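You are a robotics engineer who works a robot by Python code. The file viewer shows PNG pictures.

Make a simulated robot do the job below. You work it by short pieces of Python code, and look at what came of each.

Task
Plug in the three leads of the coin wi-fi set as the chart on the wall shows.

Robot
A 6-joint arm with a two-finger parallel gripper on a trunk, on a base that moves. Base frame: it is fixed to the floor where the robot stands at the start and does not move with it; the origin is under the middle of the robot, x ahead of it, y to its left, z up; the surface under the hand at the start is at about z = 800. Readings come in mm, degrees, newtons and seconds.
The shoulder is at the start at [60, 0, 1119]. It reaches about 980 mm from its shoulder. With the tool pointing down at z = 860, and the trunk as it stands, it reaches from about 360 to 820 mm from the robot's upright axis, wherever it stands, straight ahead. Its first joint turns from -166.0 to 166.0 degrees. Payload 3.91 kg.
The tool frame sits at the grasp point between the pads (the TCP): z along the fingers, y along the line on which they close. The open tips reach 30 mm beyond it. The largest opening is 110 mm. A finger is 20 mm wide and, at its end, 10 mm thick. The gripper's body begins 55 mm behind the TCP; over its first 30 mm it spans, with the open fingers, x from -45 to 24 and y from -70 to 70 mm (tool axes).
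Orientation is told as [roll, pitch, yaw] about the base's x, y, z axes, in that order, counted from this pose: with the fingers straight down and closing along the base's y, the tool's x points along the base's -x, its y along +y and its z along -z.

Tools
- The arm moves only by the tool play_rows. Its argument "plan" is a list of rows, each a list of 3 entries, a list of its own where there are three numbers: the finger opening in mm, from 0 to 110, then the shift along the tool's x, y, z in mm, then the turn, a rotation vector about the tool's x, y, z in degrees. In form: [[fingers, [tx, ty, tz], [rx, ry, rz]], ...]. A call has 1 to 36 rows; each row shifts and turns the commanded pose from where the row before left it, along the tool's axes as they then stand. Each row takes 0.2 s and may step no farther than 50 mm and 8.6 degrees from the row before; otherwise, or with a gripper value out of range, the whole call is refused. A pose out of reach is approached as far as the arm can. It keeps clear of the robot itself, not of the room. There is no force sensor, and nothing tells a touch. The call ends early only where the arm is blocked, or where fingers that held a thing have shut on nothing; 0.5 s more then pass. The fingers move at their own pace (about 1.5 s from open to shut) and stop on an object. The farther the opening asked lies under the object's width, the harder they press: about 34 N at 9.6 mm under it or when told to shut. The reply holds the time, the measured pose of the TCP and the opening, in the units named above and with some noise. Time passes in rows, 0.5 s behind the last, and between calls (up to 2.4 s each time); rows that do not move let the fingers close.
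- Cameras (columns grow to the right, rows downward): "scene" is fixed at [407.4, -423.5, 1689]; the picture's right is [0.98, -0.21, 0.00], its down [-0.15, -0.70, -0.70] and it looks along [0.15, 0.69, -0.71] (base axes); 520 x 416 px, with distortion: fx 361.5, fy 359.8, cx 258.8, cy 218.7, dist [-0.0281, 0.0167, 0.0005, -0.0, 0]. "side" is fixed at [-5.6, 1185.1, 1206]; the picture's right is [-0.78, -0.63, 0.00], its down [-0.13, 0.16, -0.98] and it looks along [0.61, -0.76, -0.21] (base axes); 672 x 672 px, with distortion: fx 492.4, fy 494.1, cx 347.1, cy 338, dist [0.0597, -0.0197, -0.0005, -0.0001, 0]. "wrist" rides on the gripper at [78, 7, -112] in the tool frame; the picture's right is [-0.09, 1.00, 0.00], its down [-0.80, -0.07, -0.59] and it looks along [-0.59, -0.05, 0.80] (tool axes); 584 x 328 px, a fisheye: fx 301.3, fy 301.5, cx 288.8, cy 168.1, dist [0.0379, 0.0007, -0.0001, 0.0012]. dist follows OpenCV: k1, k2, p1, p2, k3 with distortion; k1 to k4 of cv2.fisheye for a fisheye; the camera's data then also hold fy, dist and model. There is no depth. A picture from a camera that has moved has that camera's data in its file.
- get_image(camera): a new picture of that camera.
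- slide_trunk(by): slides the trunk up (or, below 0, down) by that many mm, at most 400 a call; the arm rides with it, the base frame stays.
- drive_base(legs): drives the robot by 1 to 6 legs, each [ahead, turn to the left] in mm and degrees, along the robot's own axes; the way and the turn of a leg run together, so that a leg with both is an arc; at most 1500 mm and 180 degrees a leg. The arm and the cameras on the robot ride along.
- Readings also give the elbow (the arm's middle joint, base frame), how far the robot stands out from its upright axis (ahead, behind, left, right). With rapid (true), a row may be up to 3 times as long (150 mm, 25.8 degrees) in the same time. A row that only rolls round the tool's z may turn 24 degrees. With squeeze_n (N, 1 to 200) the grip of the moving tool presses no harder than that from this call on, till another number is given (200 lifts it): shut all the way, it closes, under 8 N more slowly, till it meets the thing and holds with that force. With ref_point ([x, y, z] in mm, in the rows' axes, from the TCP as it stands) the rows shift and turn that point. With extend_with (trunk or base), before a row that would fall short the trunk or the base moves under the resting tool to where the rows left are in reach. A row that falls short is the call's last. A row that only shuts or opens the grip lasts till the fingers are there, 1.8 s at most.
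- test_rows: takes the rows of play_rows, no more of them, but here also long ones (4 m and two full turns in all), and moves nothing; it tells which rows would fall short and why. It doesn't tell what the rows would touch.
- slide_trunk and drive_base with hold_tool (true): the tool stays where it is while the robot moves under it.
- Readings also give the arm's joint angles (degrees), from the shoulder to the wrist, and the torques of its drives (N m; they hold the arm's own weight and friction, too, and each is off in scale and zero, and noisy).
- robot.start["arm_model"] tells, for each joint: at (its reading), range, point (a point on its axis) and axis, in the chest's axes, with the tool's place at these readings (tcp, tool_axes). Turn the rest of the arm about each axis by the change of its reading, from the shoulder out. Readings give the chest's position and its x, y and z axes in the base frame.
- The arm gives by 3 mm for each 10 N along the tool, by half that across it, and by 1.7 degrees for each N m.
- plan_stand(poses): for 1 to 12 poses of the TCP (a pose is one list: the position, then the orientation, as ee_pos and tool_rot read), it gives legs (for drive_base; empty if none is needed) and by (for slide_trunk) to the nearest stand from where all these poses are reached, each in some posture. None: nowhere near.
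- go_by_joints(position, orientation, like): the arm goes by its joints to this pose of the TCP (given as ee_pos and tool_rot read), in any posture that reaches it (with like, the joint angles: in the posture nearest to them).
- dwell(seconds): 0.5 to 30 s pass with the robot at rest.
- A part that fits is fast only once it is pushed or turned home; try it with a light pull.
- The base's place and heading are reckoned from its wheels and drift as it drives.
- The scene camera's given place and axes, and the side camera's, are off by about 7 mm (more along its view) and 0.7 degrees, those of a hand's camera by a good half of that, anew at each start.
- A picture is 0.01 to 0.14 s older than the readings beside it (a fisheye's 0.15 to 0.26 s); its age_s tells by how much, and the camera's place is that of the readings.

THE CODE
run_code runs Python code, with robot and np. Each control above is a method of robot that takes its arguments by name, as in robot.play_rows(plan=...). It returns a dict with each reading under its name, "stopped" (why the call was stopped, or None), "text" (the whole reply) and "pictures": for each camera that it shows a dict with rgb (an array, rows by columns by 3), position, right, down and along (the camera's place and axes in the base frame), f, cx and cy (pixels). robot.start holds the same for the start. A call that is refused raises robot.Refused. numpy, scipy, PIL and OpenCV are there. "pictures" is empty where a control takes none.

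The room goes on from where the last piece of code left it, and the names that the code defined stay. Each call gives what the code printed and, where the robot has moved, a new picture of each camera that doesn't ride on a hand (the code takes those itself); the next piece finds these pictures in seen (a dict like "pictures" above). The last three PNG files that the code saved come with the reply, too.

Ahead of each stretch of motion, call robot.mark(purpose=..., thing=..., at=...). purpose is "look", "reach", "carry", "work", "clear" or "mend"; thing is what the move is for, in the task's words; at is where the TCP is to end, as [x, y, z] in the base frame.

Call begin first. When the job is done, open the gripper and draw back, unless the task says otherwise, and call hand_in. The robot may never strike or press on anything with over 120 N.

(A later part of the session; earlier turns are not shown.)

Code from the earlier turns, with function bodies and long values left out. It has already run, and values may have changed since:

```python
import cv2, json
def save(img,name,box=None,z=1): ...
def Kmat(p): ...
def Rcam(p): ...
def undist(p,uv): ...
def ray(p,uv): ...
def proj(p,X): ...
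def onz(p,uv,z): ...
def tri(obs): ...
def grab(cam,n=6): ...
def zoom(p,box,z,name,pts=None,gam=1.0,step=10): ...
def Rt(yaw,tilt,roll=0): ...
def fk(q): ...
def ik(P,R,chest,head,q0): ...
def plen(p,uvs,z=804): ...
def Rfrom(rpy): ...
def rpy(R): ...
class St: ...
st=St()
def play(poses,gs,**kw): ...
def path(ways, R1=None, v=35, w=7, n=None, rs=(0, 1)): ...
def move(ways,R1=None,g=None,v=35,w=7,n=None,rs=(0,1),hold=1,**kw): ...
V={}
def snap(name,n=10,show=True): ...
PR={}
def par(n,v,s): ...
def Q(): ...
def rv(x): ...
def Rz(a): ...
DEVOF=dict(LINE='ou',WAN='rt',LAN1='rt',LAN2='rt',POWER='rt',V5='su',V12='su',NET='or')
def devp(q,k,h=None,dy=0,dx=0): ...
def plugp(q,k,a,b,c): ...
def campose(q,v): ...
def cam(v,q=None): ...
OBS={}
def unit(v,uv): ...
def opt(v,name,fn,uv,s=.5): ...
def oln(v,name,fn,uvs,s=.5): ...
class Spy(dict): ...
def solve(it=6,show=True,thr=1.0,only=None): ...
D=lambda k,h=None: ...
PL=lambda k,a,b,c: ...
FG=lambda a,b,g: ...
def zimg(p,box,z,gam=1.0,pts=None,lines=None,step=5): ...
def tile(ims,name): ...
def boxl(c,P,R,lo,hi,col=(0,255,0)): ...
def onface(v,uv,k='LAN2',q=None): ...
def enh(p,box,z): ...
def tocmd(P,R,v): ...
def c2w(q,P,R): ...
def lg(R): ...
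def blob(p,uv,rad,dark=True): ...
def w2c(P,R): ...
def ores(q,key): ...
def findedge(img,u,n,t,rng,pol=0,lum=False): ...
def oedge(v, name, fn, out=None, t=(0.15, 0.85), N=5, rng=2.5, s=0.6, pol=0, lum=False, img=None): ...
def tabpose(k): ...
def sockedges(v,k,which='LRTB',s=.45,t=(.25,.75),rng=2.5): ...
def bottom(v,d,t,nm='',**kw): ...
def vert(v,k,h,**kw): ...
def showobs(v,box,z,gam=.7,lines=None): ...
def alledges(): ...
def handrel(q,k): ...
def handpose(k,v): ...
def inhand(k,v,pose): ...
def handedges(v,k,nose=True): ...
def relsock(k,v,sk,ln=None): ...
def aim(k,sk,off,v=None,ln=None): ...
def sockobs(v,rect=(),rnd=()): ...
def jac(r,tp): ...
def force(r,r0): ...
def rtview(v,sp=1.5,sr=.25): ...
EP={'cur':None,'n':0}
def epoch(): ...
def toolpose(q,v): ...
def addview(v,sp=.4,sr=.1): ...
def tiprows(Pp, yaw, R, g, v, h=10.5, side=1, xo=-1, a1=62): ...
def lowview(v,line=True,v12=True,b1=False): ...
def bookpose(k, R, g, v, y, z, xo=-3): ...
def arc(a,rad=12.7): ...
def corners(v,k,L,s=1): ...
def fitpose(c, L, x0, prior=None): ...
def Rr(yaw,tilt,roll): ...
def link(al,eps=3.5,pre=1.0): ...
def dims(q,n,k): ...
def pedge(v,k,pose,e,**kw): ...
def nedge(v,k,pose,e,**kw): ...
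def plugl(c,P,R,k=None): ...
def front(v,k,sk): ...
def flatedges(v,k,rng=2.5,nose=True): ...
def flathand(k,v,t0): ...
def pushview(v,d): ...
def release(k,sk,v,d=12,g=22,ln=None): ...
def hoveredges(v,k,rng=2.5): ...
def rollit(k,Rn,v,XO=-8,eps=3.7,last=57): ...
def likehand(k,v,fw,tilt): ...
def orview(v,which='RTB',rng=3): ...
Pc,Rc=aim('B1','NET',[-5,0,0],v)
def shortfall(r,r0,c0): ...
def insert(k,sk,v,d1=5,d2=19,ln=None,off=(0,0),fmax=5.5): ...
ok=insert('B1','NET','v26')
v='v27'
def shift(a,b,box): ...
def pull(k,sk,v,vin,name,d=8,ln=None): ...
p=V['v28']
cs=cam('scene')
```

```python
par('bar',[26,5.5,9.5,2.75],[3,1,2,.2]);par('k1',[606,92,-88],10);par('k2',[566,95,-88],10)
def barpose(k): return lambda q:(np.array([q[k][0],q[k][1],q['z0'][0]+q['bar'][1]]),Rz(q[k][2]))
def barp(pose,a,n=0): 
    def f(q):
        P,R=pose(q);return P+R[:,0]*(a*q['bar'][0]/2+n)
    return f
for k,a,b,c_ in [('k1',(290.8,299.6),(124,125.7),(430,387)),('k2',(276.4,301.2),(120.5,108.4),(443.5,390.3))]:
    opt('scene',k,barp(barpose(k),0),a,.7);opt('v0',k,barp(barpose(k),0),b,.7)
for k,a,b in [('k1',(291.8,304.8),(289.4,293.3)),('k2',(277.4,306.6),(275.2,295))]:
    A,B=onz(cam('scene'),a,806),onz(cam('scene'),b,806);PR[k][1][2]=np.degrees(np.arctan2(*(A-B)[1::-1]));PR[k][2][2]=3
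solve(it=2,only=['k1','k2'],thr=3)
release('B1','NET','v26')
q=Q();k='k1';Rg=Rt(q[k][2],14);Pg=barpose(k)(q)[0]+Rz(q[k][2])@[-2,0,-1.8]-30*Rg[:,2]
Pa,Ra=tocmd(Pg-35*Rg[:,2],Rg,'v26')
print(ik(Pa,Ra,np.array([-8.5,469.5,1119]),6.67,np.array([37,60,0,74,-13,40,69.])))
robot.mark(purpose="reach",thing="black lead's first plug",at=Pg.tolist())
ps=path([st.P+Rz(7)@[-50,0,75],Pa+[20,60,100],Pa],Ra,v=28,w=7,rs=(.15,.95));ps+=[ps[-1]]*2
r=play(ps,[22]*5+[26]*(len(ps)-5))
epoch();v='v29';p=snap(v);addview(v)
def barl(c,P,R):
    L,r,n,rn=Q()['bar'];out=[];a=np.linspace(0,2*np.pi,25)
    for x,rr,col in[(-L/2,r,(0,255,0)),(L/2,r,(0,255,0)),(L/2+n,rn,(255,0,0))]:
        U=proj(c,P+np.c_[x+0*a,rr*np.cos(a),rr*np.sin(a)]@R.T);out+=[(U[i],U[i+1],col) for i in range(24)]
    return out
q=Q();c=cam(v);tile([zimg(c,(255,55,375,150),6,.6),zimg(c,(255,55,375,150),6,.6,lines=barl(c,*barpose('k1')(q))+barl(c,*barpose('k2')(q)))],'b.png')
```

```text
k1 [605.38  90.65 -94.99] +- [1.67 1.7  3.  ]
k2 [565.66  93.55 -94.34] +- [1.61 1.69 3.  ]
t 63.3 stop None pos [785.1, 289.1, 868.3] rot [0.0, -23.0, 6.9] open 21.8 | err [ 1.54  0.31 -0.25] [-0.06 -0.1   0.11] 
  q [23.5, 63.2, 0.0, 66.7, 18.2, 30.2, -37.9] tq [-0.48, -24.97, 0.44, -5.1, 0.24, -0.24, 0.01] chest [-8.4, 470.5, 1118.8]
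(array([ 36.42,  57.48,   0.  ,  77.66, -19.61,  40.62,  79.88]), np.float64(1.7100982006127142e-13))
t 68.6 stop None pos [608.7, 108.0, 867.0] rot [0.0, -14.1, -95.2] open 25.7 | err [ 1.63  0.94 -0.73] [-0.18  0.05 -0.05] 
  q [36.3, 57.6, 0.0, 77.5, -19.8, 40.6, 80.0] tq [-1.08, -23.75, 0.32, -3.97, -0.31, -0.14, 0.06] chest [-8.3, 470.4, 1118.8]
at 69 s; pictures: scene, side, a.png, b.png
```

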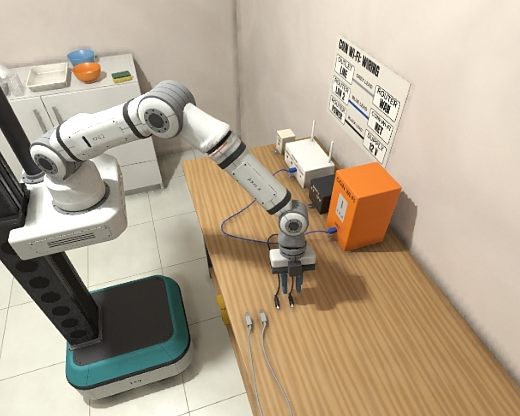

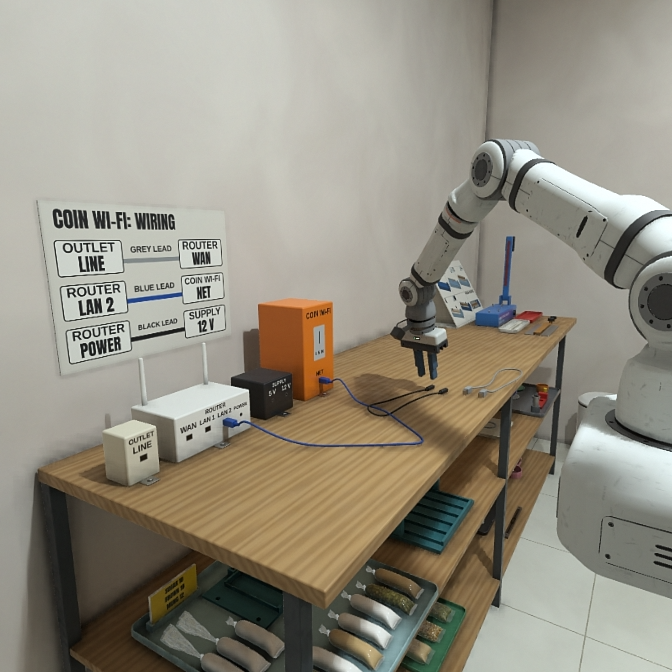

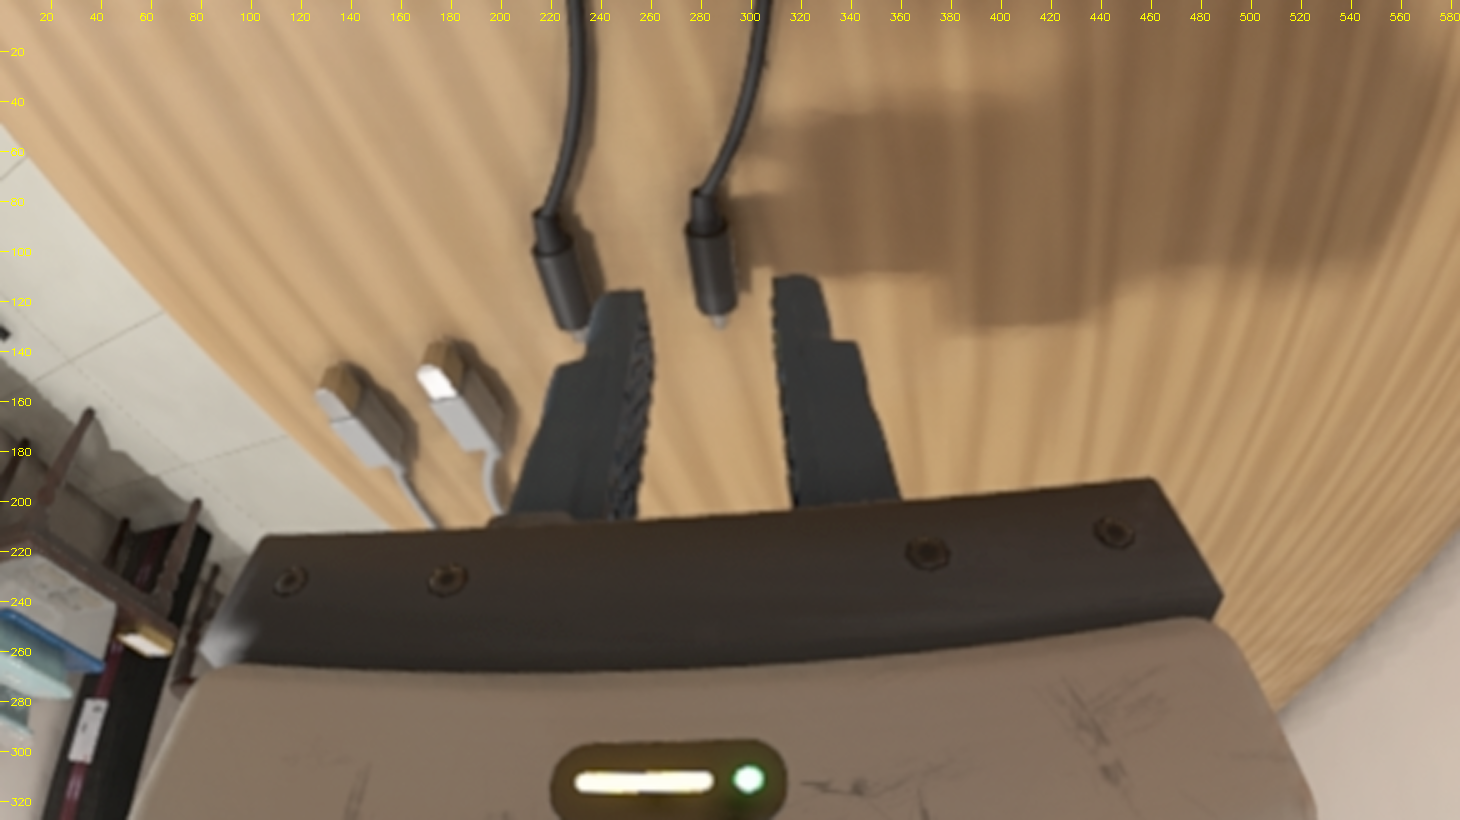

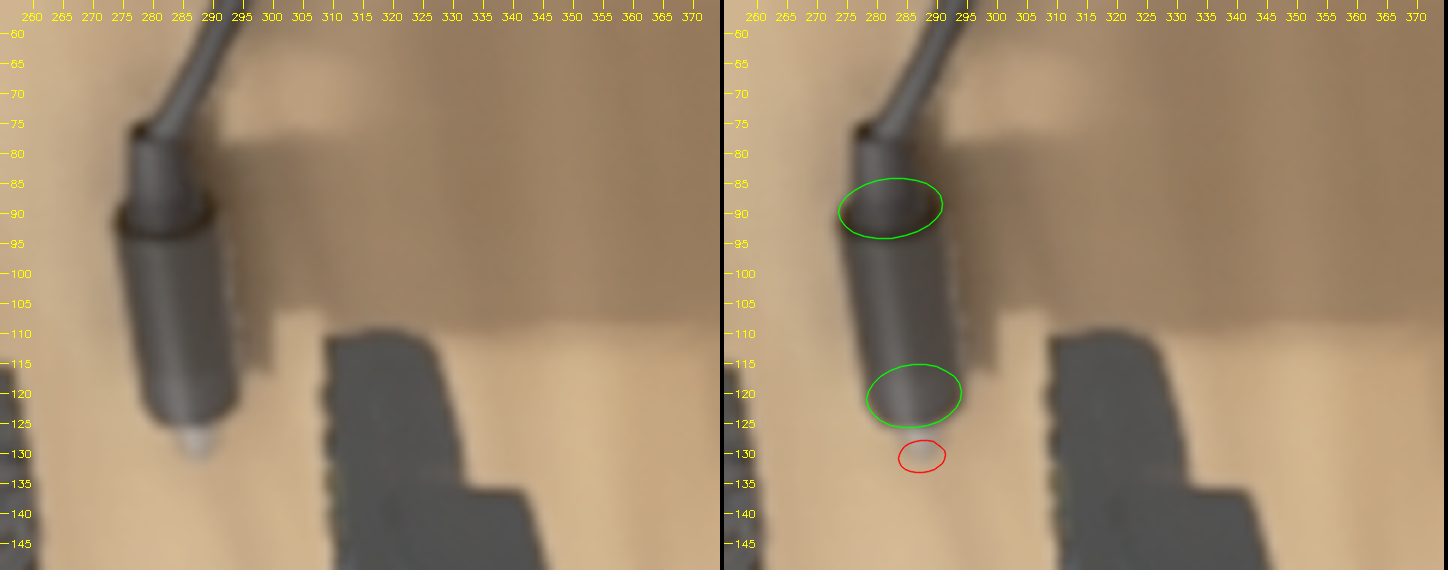

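```python
def baredges(v,k,pose,sides=(-1,1),front=True,tip=True,rear=True,rng=2.5):
    for s_ in sides:
        def fn(q): return barp(pose,-1)(q),barp(pose,1)(q),q['bar'][1]
        oedge(v,(k,'side',s_),fn,pose(Q())[1][:,1]*s_,N=4,lum=True,rng=rng)
    def rim(a,nose=False):
        def fn(q):
            P,R=pose(q);L,r,n,rn=q['bar'];e=.8 if nose else .4
            x=L/2+n-e if nose else a*(L/2-e);z=(rn if nose else r)-e
            return P+R@[x,-.5,z],P+R@[x,.5,z],e
        return fn
    R=pose(Q())[1]
    if front: oedge(v,(k,'front'),rim(1),R@[1,0,1],t=(.5,.5),N=1,s=.35,lum=True,rng=rng)
    if tip: oedge(v,(k,'tip'),rim(1,True),R@[1,0,1],t=(.5,.5),N=1,s=.4,rng=rng)
PR['bar'][0][2]=8
baredges(v,'k1',barpose('k1'));baredges(v,'k2',barpose('k2'),tip=False)
for k_,uv in(('k1',(281.6,94.2)),('k2',(219.6,101.2))):
    if k_=='k1': opt(v,(k_,'rear'),lambda q:barp(barpose('k1'),-1)(q)+[0,0,q['bar'][1]],uv,.7)
par('g1',[516,54,88],10);par('g2',[476,54,88],10)
for k_,a,b in[('g1',(263.1,316.7),(95.8,88.2)),('g2',(248.2,319.6),(90.7,69.2))]:
    opt('scene',k_,PL(k_,0,0,1),a,.7);opt('v0',k_,PL(k_,0,0,1),b,.7)
solve(it=2,only=['k1','k2','bar','g1','g2'],thr=3)
q=Q();k='k1';Rg=Rt(q[k][2],14);Pg=barpose(k)(q)[0]+Rz(q[k][2])@[-1.5,0,-1.5]-30*Rg[:,2]
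Pa,Ra=tocmd(Pg,Rg,v);r0=st.last
r=move([Pa-15*Rg[:,2],Pa],Ra,g=20,v=12);print(force(r,r0))
v='v30';p=snap(v);addview(v);c=cam(v)
tile([zimg(c,(180,90,330,180),5,.6),zimg(c,(180,90,330,180),5,.6,lines=barl(c,*barpose('k1')(q))+barl(c,*barpose('k2')(q)))],'b.png')
c=cam('v29');tile([zimg(c,(115,125,215,200),7,.8),zimg(c,(115,125,215,200),7,.8,lines=plugl(c,*tabpose('g1')(q))+plugl(c,*tabpose('g2')(q)))],'c.png')
```

```text
bar [26.35  5.38  8.03  2.74] +- [0.62 0.1  0.52 0.2 ]
k1 [605.12  91.03 -94.02] +- [1.02 1.06 0.98]
k2 [565.48  93.48 -94.33] +- [1.04 1.07 1.19]
g1 [516.92  52.21  88.  ] +- [ 1.5   1.66 10.  ]
g2 [477.23  51.66  88.  ] +- [ 1.47  1.66 10.  ]
t 70.0 stop None pos [607.7, 99.2, 833.4] rot [-0.1, -14.1, -94.3] open 19.6 | err [ 2.26  0.35 -0.14] [-0.11  0.11 -0.19] 
  q [37.1, 61.4, 0.0, 75.7, -20.5, 38.5, 79.5] tq [-0.27, -23.5, 0.37, -4.31, -0.17, -0.09, 0.05] chest [-8.4, 470.4, 1118.8]
[-0.29 -0.99 -0.4 ]
at 70 s; pictures: scene, side, a.png, b.png, c.png
```

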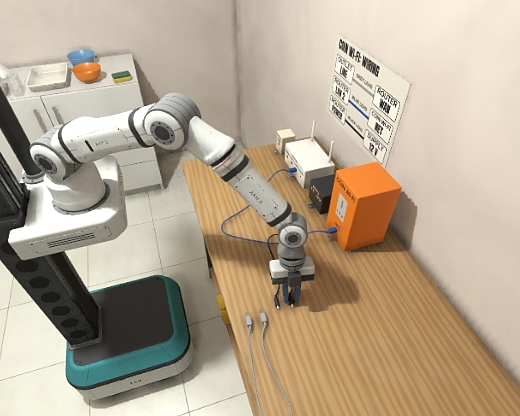

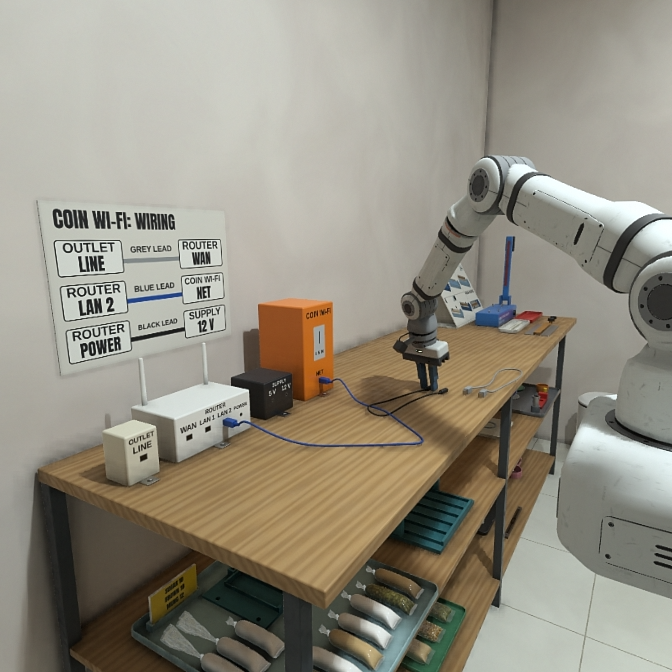

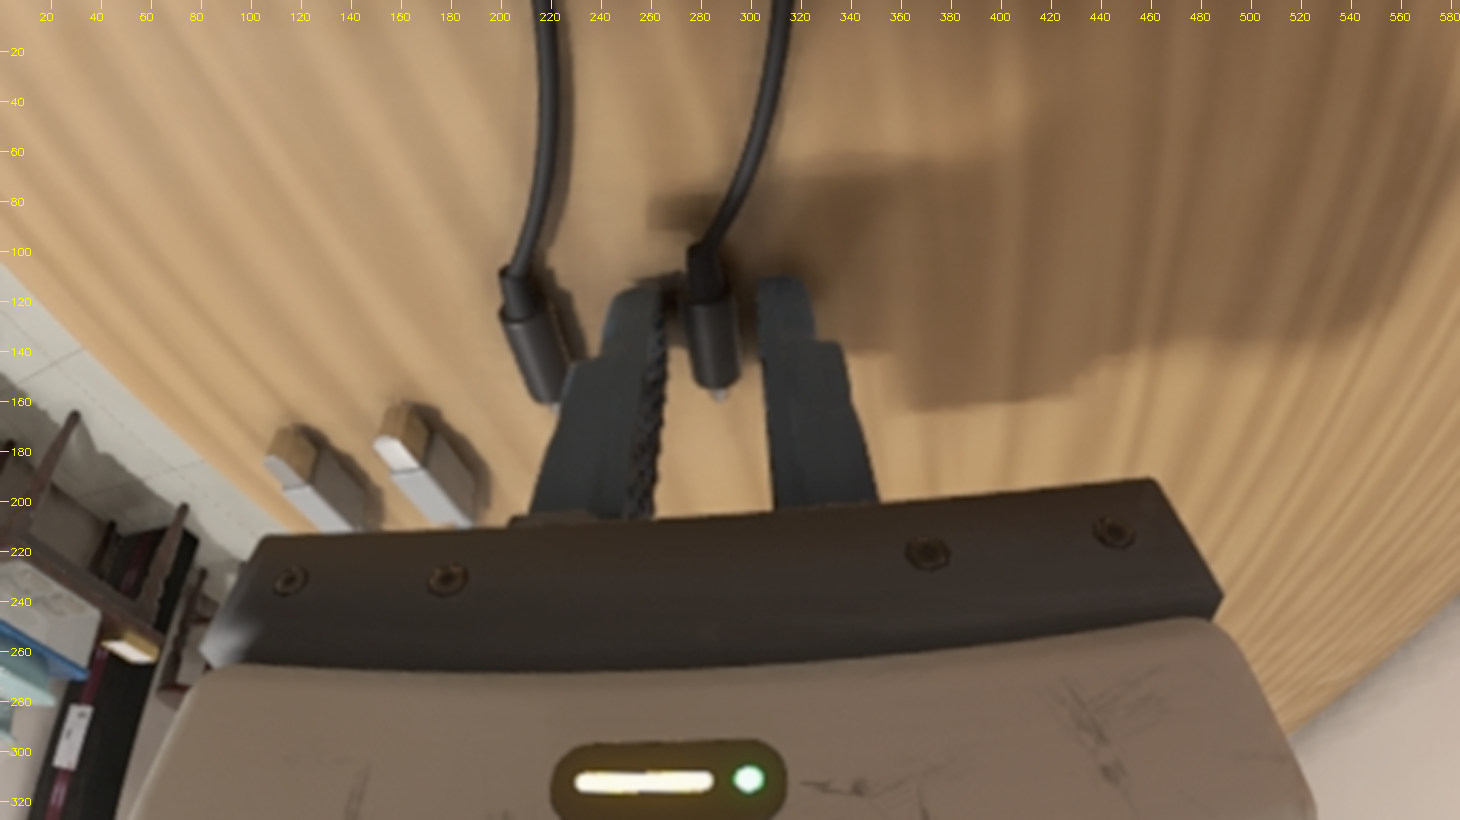

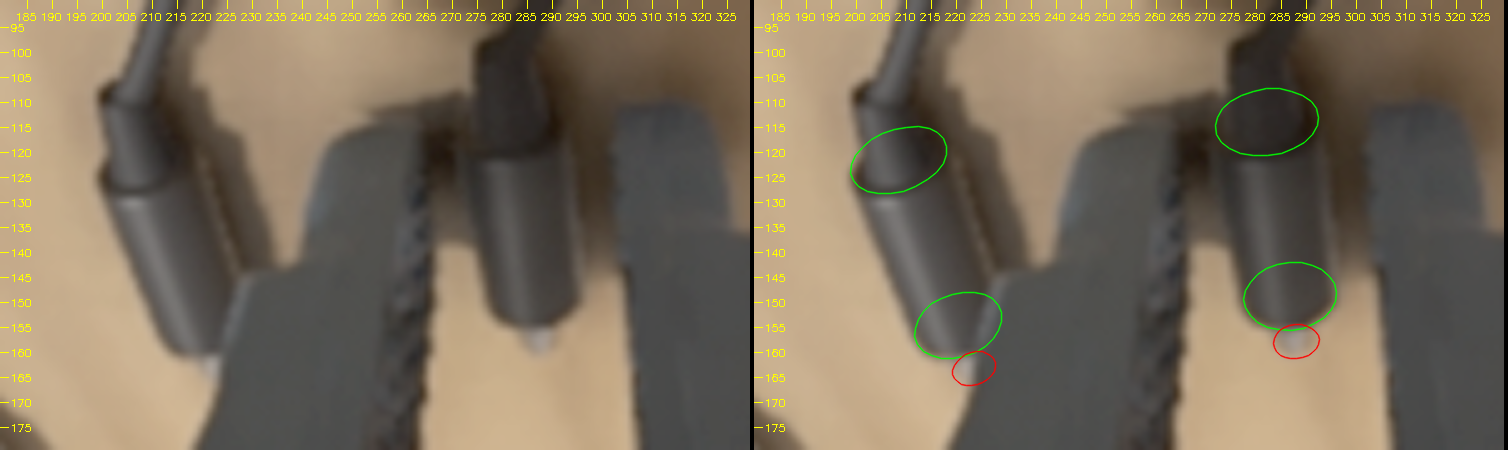

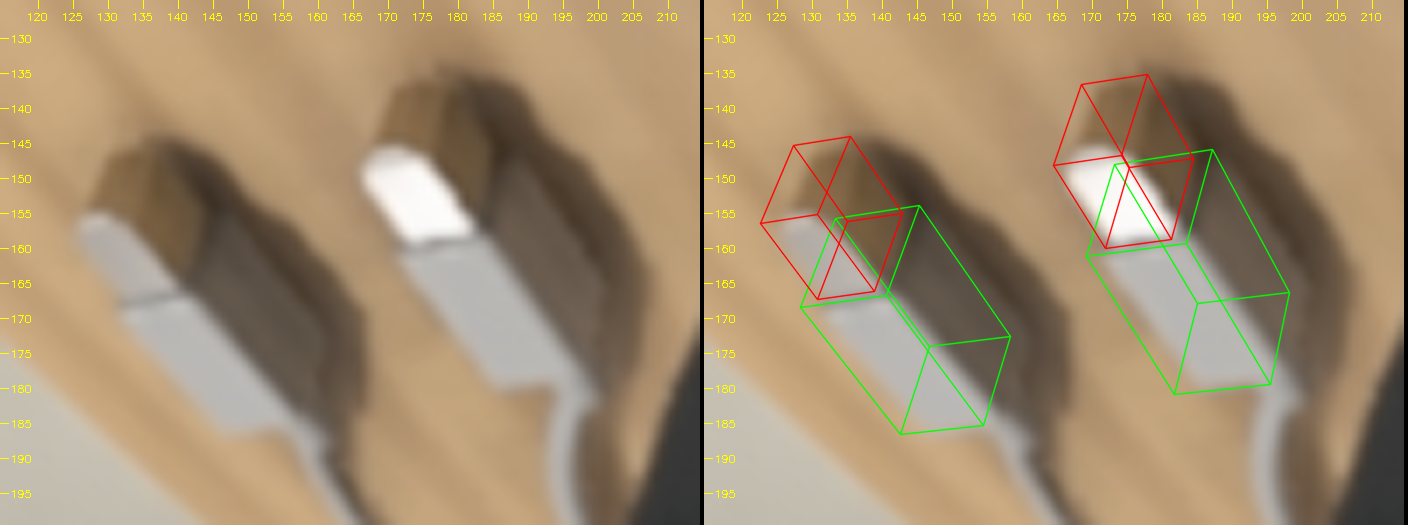

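```python
baredges(v,'k1',barpose('k1'),sides=(-1,));baredges(v,'k2',barpose('k2'),sides=(-1,),tip=False)
opt(v,('k1','rear'),lambda q:barp(barpose('k1'),-1)(q)+[0,0,q['bar'][1]],(281.4,120.9),.7)
corners('v29','g1',[(1,1,1,171.3,160.3),(1,-1,1,184.5,158.3),(-1,1,1,184.6,180.4),(-1,-1,1,197.7,178.7)],.8)
corners('v29','g2',[(1,1,1,131.6,168.5),(1,-1,1,142.6,166.8),(-1,1,1,146.4,186.7),(-1,-1,1,158,185)],.8)
r=play([(st.P,st.R)]*2,[0,0],squeeze_n=200);print(force(r,r0))
v='v31';p=snap(v,show=False);addview(v)
baredges(v,'k2',barpose('k2'),sides=(-1,))
solve(it=2,only=['k1','k2','bar','g1','g2',EP['cur']],thr=3)
inhand('K1',v,barpose('k1'));baredges(v,'K1',handpose('K1',v),sides=());solve(it=1,only=['hK1'],thr=3)
c=cam(v);q=Q()
tile([zimg(c,(190,90,330,180),5,.6),showobs(v,(190,90,330,180),5,.6,lines=barl(c,*handpose('K1',v)(q))+barl(c,*barpose('k2')(q)))],'b.png')
```

```text
t 70.7 stop None pos [608.8, 99.7, 833.6] rot [-0.1, -14.2, -94.3] open 10.6 | err [3.36 0.85 0.06] [-0.21  0.12 -0.19] 
  q [37.0, 61.3, 0.0, 75.7, -20.5, 38.6, 79.5] tq [0.03, -23.26, 0.52, -4.04, -0.31, -0.15, 0.02] chest [-8.5, 470.6, 1118.8]
[-0.38 -1.58 -1.05]
bar [26.47  5.43  7.66  2.71] +- [0.42 0.1  0.36 0.2 ]
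k1 [604.34  91.06 -93.97] +- [0.96 0.96 0.76]
k2 [564.71  93.54 -94.26] +- [0.95 0.96 0.83]
ep5 [-0.23  0.57  0.21  0.    0.01 -0.04] +- [0.96 1.03 0.6  0.06 0.06 0.15]
g1 [517.75  52.35  90.42] +- [1.03 1.08 1.58]
g2 [478.57  50.73  91.18] +- [1.11 1.11 1.81]
hK1 [-1.95 -0.   29.22 13.94 -0.  ] +- [0.56 0.3  0.87 0.32 0.3 ]
at 71 s; pictures: scene, side, b.png
```

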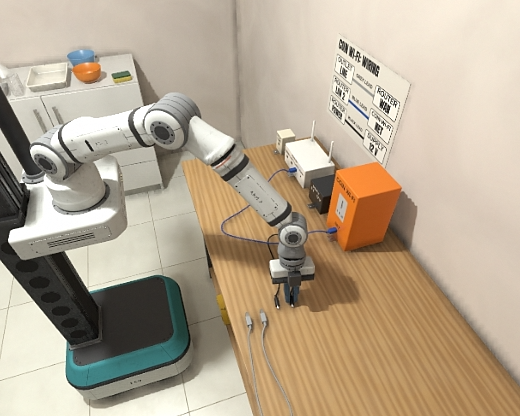

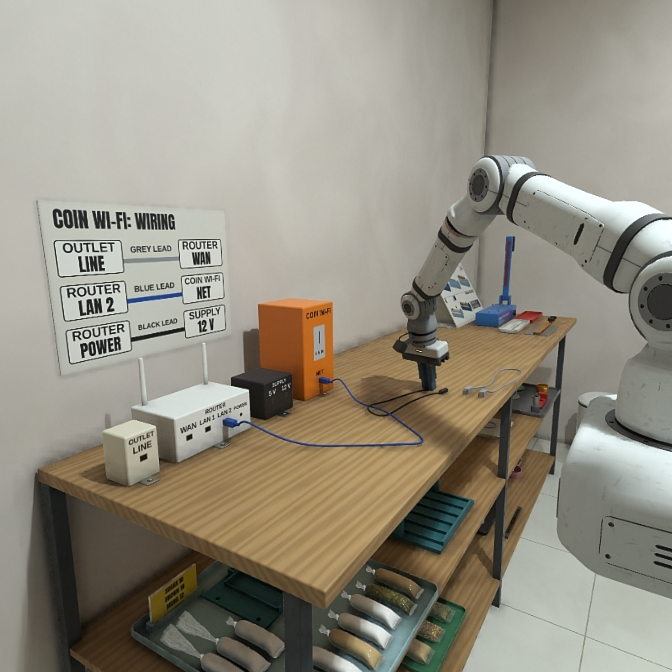

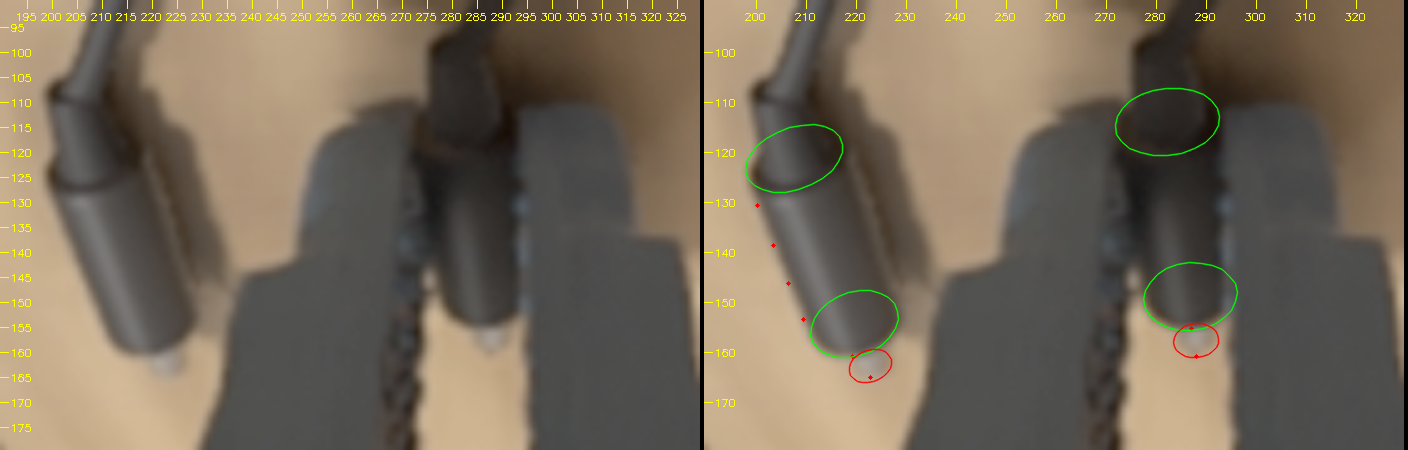

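```python
LN=13.2+8.5
Pc,Rc=aim('K1','POWER',[-22,0,3],'v22',LN)
robot.mark(purpose="carry",thing="black lead's plug to ROUTER POWER",at=aim('K1','POWER',[9,0,0],'v22',LN)[0].tolist())
ps=path([st.P+[0,0,110],np.array([690,330,930.]),Pc+Rz(7)@[-35,-5,25],Pc],Rc,v=30,w=6,rs=(.05,.8));ps+=[ps[-1]]*2;print(len(ps))
r=play(ps,[0]*len(ps))
epoch();v='v32';p=snap(v);addview(v)
def frontb(v,k,sk):
    q=Q();A,Ra=handpose(k,v)(q);c=cam(v);cs=cam('side');cs['rgb']=V[v]['side']['rgb'];u=proj(cs,devp(q,sk))[0].astype(int)
    box=(u[0]-8,u[1]-14,u[0]+36,u[1]+16)
    a=zimg(cs,box,12,.6);b=zimg(cs,box,12,.6,lines=barl(cs,A,Ra))
    tile([zimg(c,(257,95,315,195),8,.6),showobs(v,(257,95,315,195),8,.6,lines=barl(c,A,Ra)),np.vstack([a,b])],'b.png')
frontb(v,'K1','POWER')
```

```text
32
t 77.2 stop None pos [722.6, 567.3, 869.7] rot [0.1, -14.1, 6.8] open 10.6 | err [ 1.09  0.17 -0.76] [ 0.06 -0.2   0.09] 
  q [-1.1, 55.1, 0.0, 82.6, -0.6, 28.2, 1.4] tq [-0.59, -23.45, 0.59, -3.89, 0.12, -0.3, -0.02] chest [-8.3, 470.6, 1118.8]
at 77 s; pictures: scene, side, a.png, b.png
```

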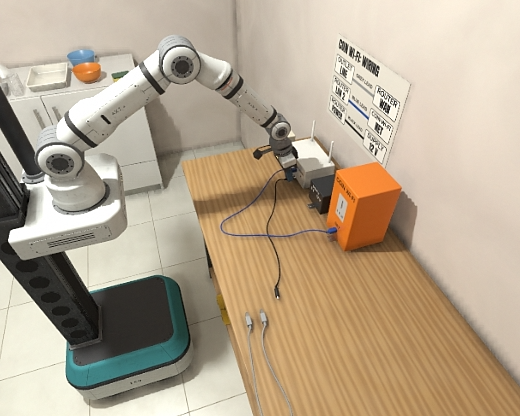

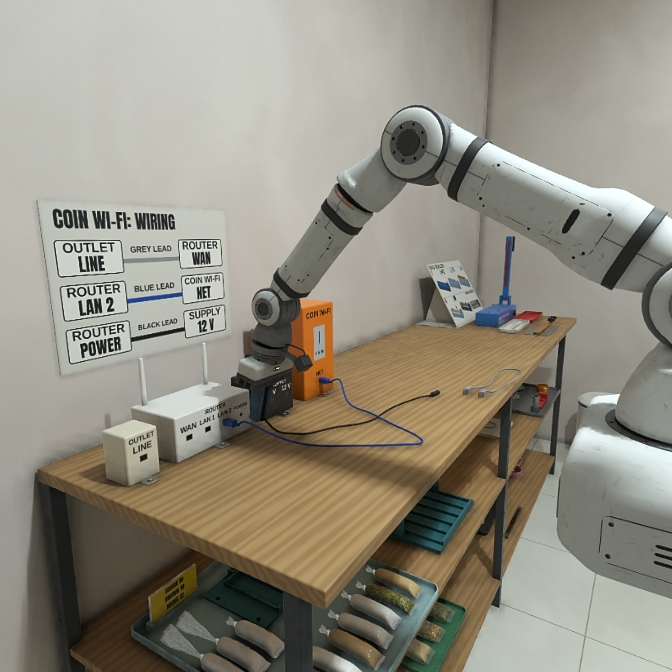

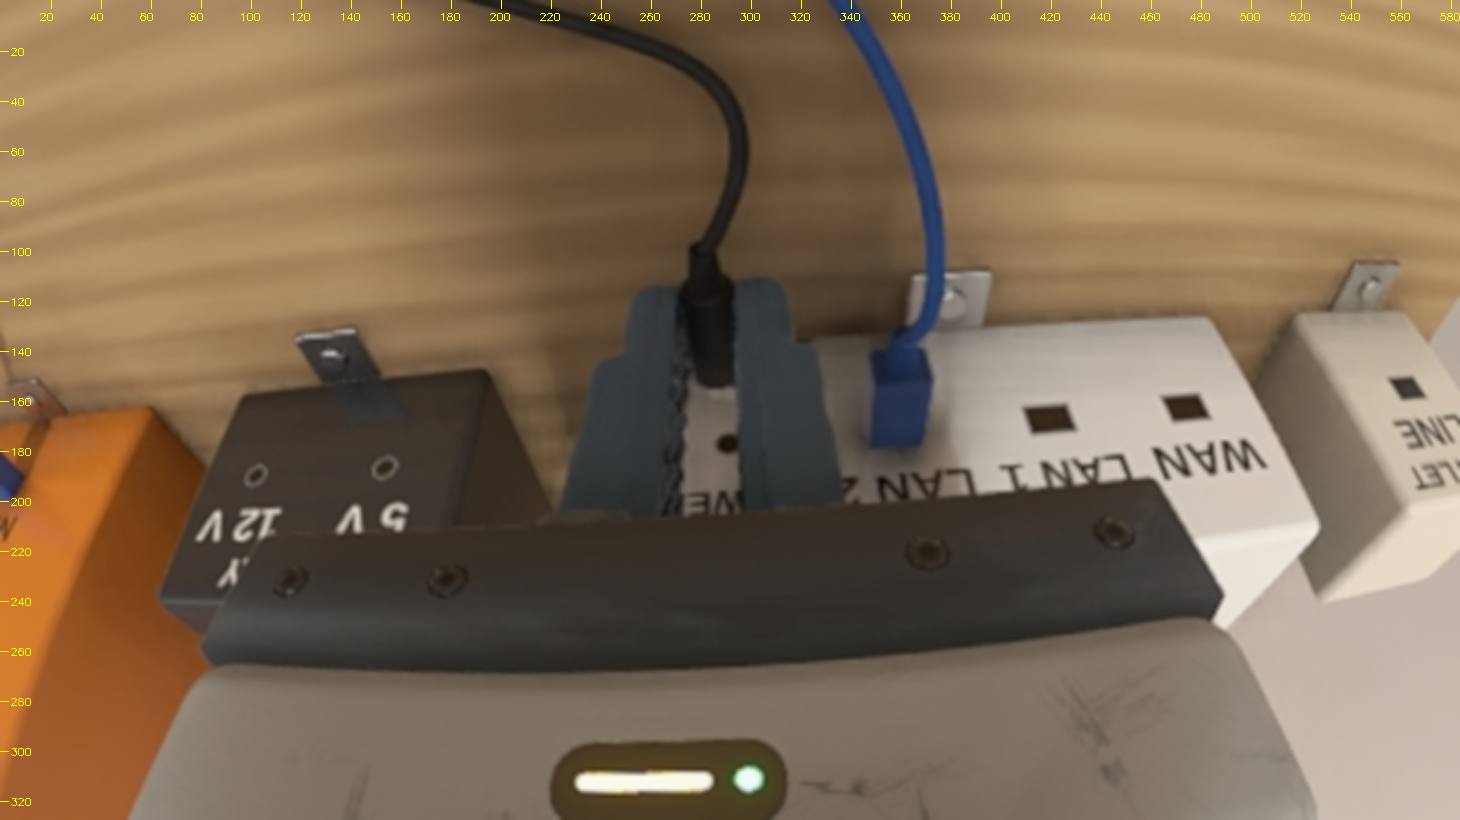

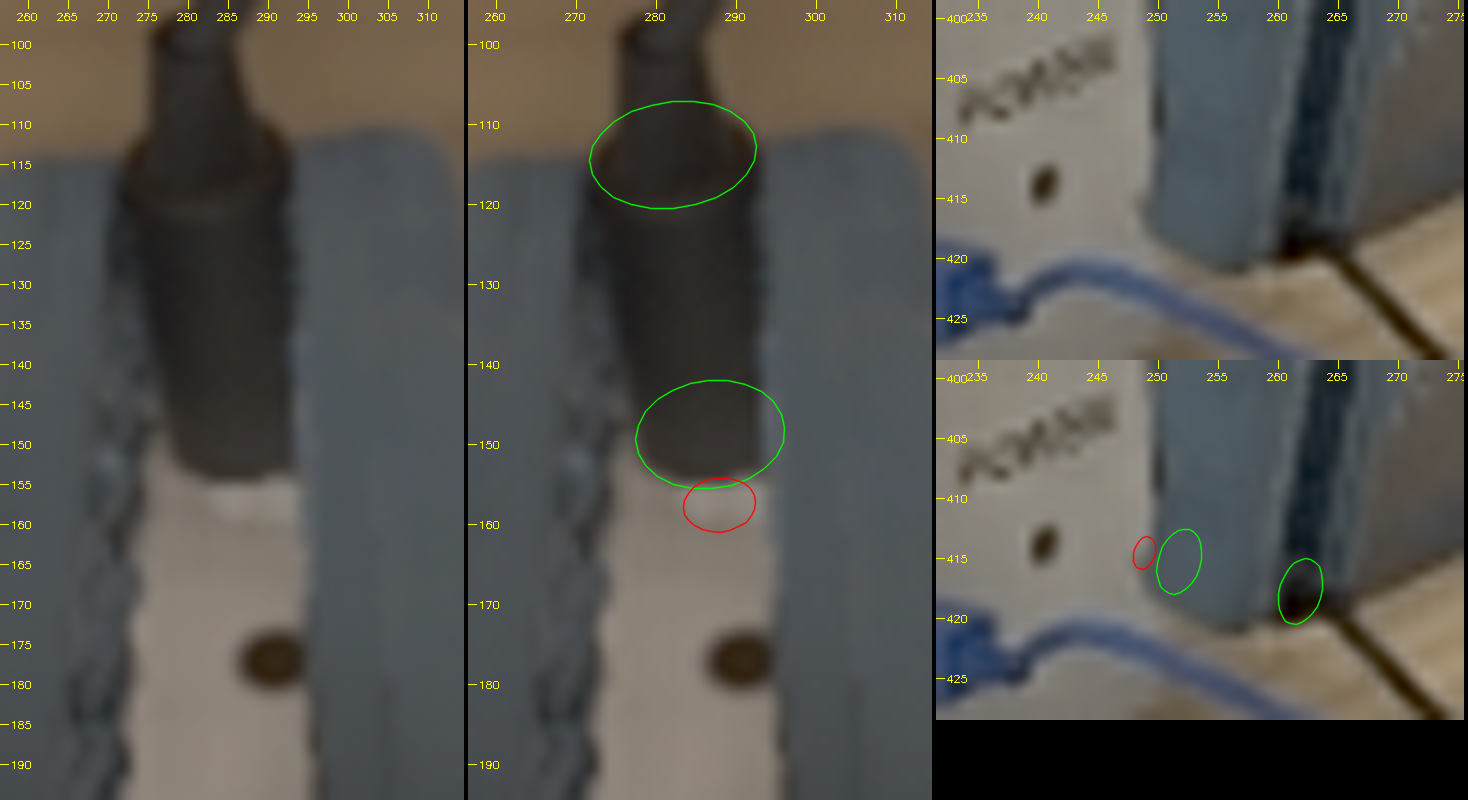

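```python
par('zsu',0,.4);par('zPW',0,.3)
def devp(q,k,h=None,dy=0,dx=0):
    d=q['d'+DEVOF.get(k,k[:2])][0]
    if h is None: h=q['hs'][0]+(q['zsu'][0] if k in('V5','V12') else q['zPW'][0] if k=='POWER' else 0)
    return np.array([q['dev'][0],q['dev'][1],q['z0'][0]])+Rz(q['dev'][2])@[d+dx,q['y'+k][0]+dy,h]
def pwview(v):
    for i in range(2):
        c=cam(v);q=Q()
        for k in('LINE','WAN','LAN1'):
            X=devp(q,k);opt(v,k,D(k),blob(c,proj(c,X)[0],10*301/np.linalg.norm(X-c['position'])),.3)
        sockobs(v,('LAN1','WAN') if i else (),('V5','V12'))
        bottom(v,'rt',(.62,.95),'b');bottom(v,'su',(.08,.3),'a',N=3);bottom(v,'su',(.72,.92),'b',N=3)
        solve(it=2,show=i,only=['zsu','zPW','dsu','yPOWER','hs','he','hK1'],thr=3)
opt(v,'POWER',D('POWER'),(291.0,177.0),.4);baredges(v,'K1',handpose('K1',v),sides=(),tip=False)
pwview(v);print(relsock('K1',v,'POWER',LN),ores(Q(),(v,'POWER')))
Pc,Rc=aim('K1','POWER',[-4,0,0],v,LN)
r=move([Pc+Rz(7)@[-8,0,0],Pc],Rc,v=7,hold=1)
v='v33';p=snap(v,show=False);addview(v);pwview(v);print(relsock('K1',v,'POWER',LN),proj(cam(v),devp(Q(),'POWER')))
frontb(v,'K1','POWER')
```

```text
he [ 0.55  2.12 -3.81 -0.12  0.27  0.09] +- [0.29 0.25 0.45 0.06 0.07 0.08]
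hs [38.53] +- [0.18]
yPOWER [-43.29] +- [0.23]
dsu [-1.11] +- [0.26]
hK1 [-1.85 -0.   29.15 13.95  0.  ] +- [0.56 0.3  0.88 0.32 0.3 ]
zsu [0.28] +- [0.11]
zPW [0.36] +- [0.11]
(array([-21.52,  -0.56,   2.12]), array([-0.  ,  0.11, -0.26])) [0.82 0.46]
t 78.4 stop None pos [740.2, 568.5, 868.3] rot [0.1, -14.1, 6.8] open 10.6 | err [ 1.4  -1.15  0.02] [ 0.05 -0.08 -0.17] 
  q [-1.0, 57.4, 0.0, 77.9, -0.5, 30.6, 1.3] tq [0.09, -23.32, 0.58, -4.31, 0.1, -0.43, -0.01] chest [-8.4, 470.4, 1118.8]
he [ 0.55  2.14 -3.84 -0.12  0.28  0.09] +- [0.29 0.25 0.45 0.06 0.07 0.08]
hs [38.63] +- [0.18]
yPOWER [-43.25] +- [0.23]
dsu [-1.04] +- [0.25]
hK1 [-1.85 -0.   29.13 13.95  0.  ] +- [0.56 0.3  0.88 0.32 0.3 ]
zsu [0.17] +- [0.11]
zPW [0.33] +- [0.1]
(array([-3.87, -0.14, -0.33]), array([ 0.03,  0.06, -0.02])) [[288.82 162.86]]
at 78 s; pictures: scene, side, b.png
```

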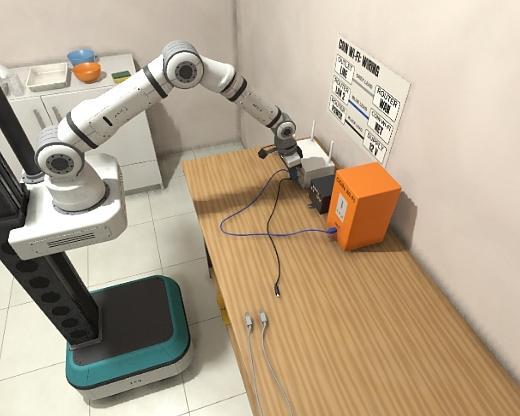

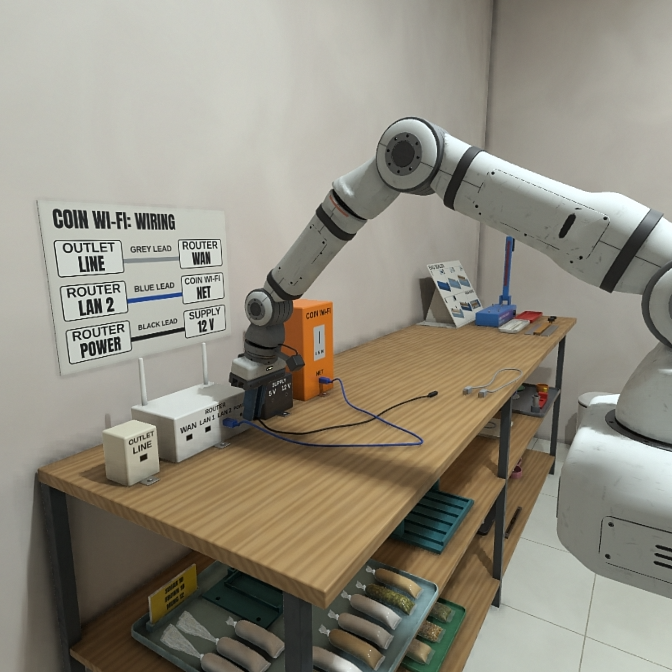

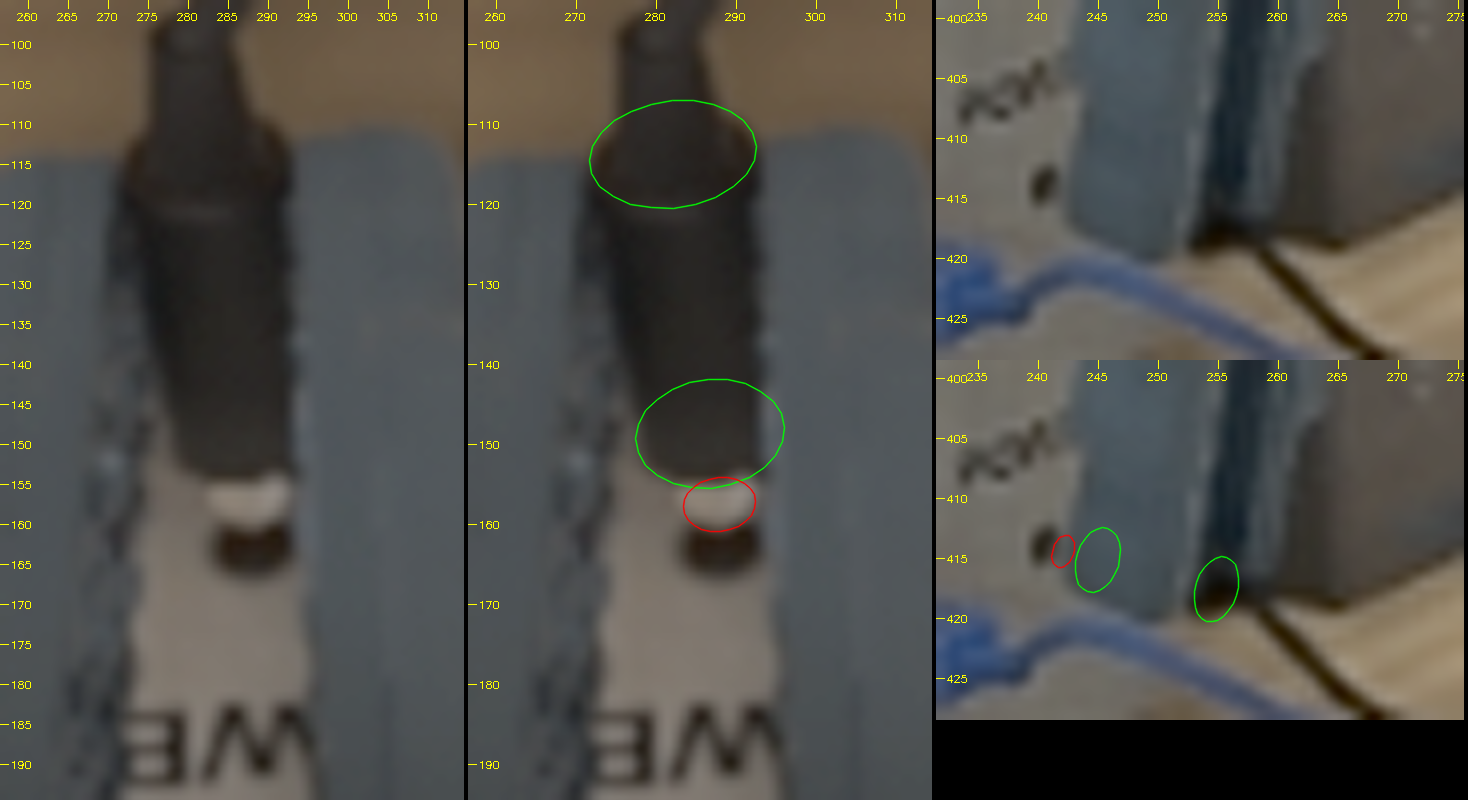

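```python
ok=insert('K1','POWER','v33',d1=4.5,d2=14.5,ln=LN,off=(-.15,-.3),fmax=6)
v='v34';p=snap(v,show=False);st.rnd=('V5','V12');pushview(v,6 if ok else 3);print(relsock('K1',v,'POWER',LN));frontb(v,'K1','POWER')
```

```text
t 79.5 stop None pos [745.4, 569.6, 867.7] rot [0.0, -13.7, 6.8] open 10.6 | err [-1.68 -1.04 -0.58] [-0.07  0.36 -0.22] 
  q [-1.1, 58.4, 0.0, 75.7, -0.5, 32.2, 1.3] tq [-0.39, -24.62, 0.52, -5.82, -0.09, -1.45, 0.03] chest [-8.9, 470.5, 1118.8]
F [3.93 0.45 0.02] short 3.0497014374316627
t 80.6 stop None pos [752.3, 571.2, 867.6] rot [0.0, -13.2, 6.9] open 10.6 | err [-4.71 -0.65 -0.68] [-0.13  0.86 -0.12] 
  q [-1.1, 59.5, 0.0, 73.1, -0.4, 34.3, 1.2] tq [-0.29, -25.82, 0.39, -8.05, -0.11, -2.94, 0.08] chest [-10.5, 469.4, 1119.0]
F [10.35  0.31 -1.01]
(array([12.39,  1.19, -1.47]), array([ 0.25, -0.  ,  1.11]))
at 81 s; pictures: scene, side, b.png
```

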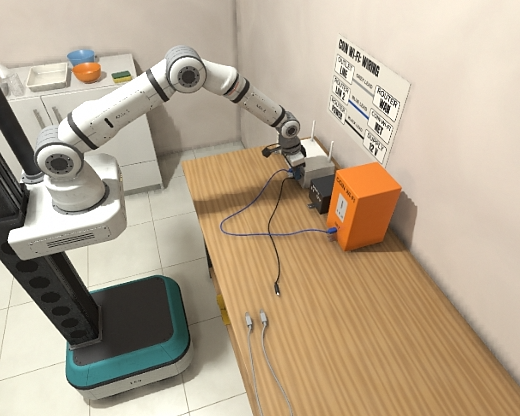

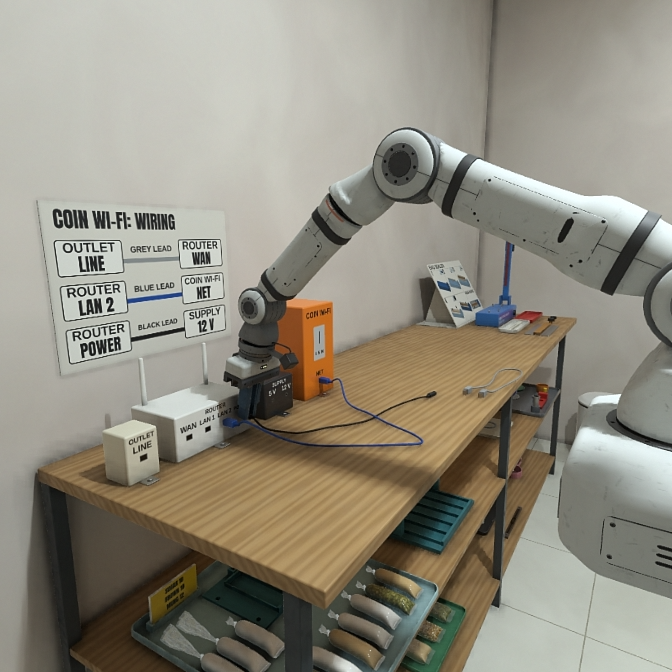

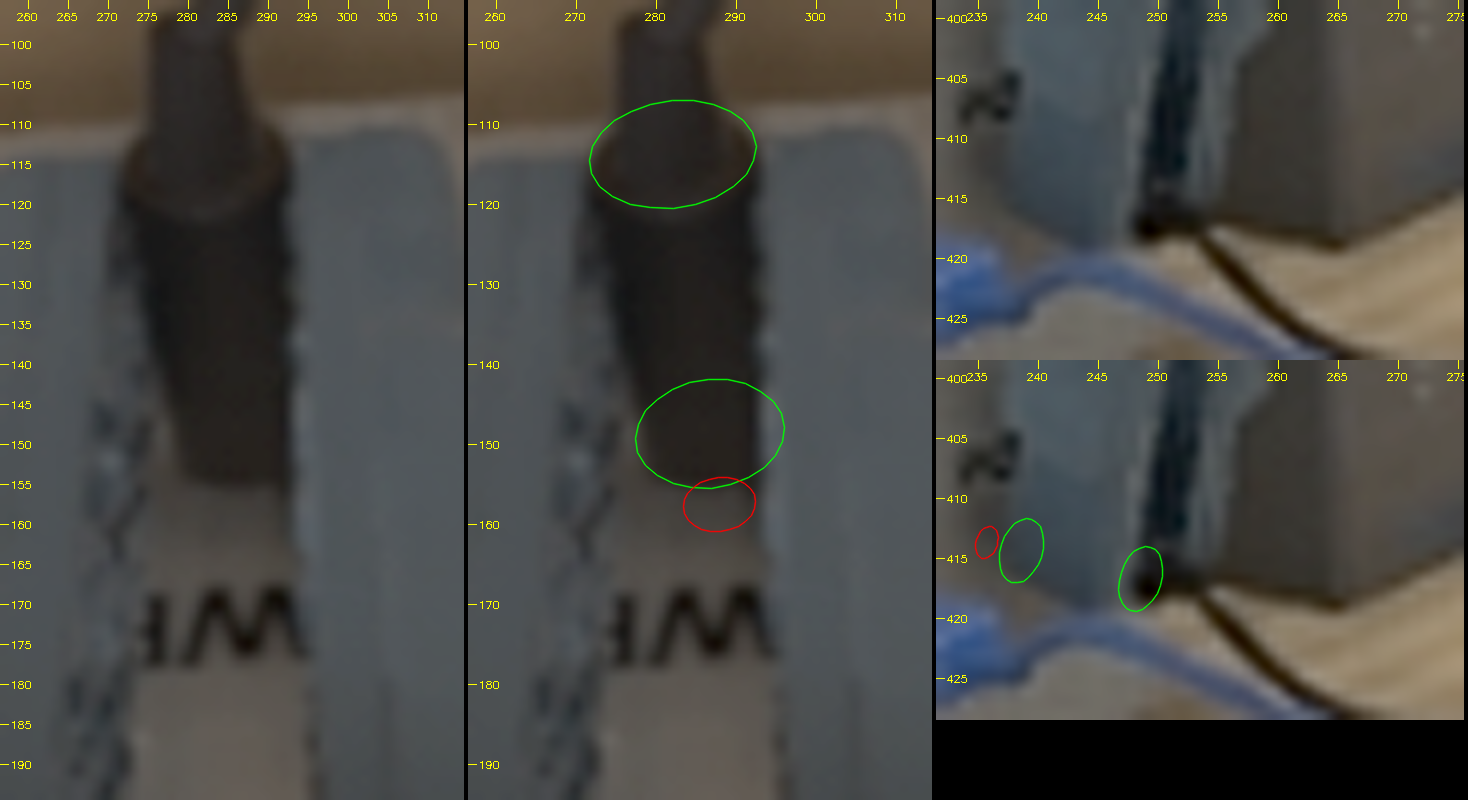

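```python
def drop(v):
    for kk in list(OBS):
        if kk[0]==v: OBS.pop(kk)
drop(v);st.rect=('WAN','LAN1');pushview(v,6);sockobs(v,('WAN','LAN1'),('V5','V12'));bottom(v,'rt',(.62,.95),'b');solve(it=2,only=['ev34'],thr=3);print(relsock('K1',v,'POWER',LN))
tile([showobs(v,(0,0,584,328),2.5)],'a.png')
```

```text
ev34 [-2.13  1.09  0.64 -1.09  0.44  0.79] +- [0.39 0.46 0.35 0.16 0.39 0.14]
(array([12.07,  1.31,  0.39]), array([-1.04,  0.51,  0.77]))
at 81 s; pictures: a.png
```

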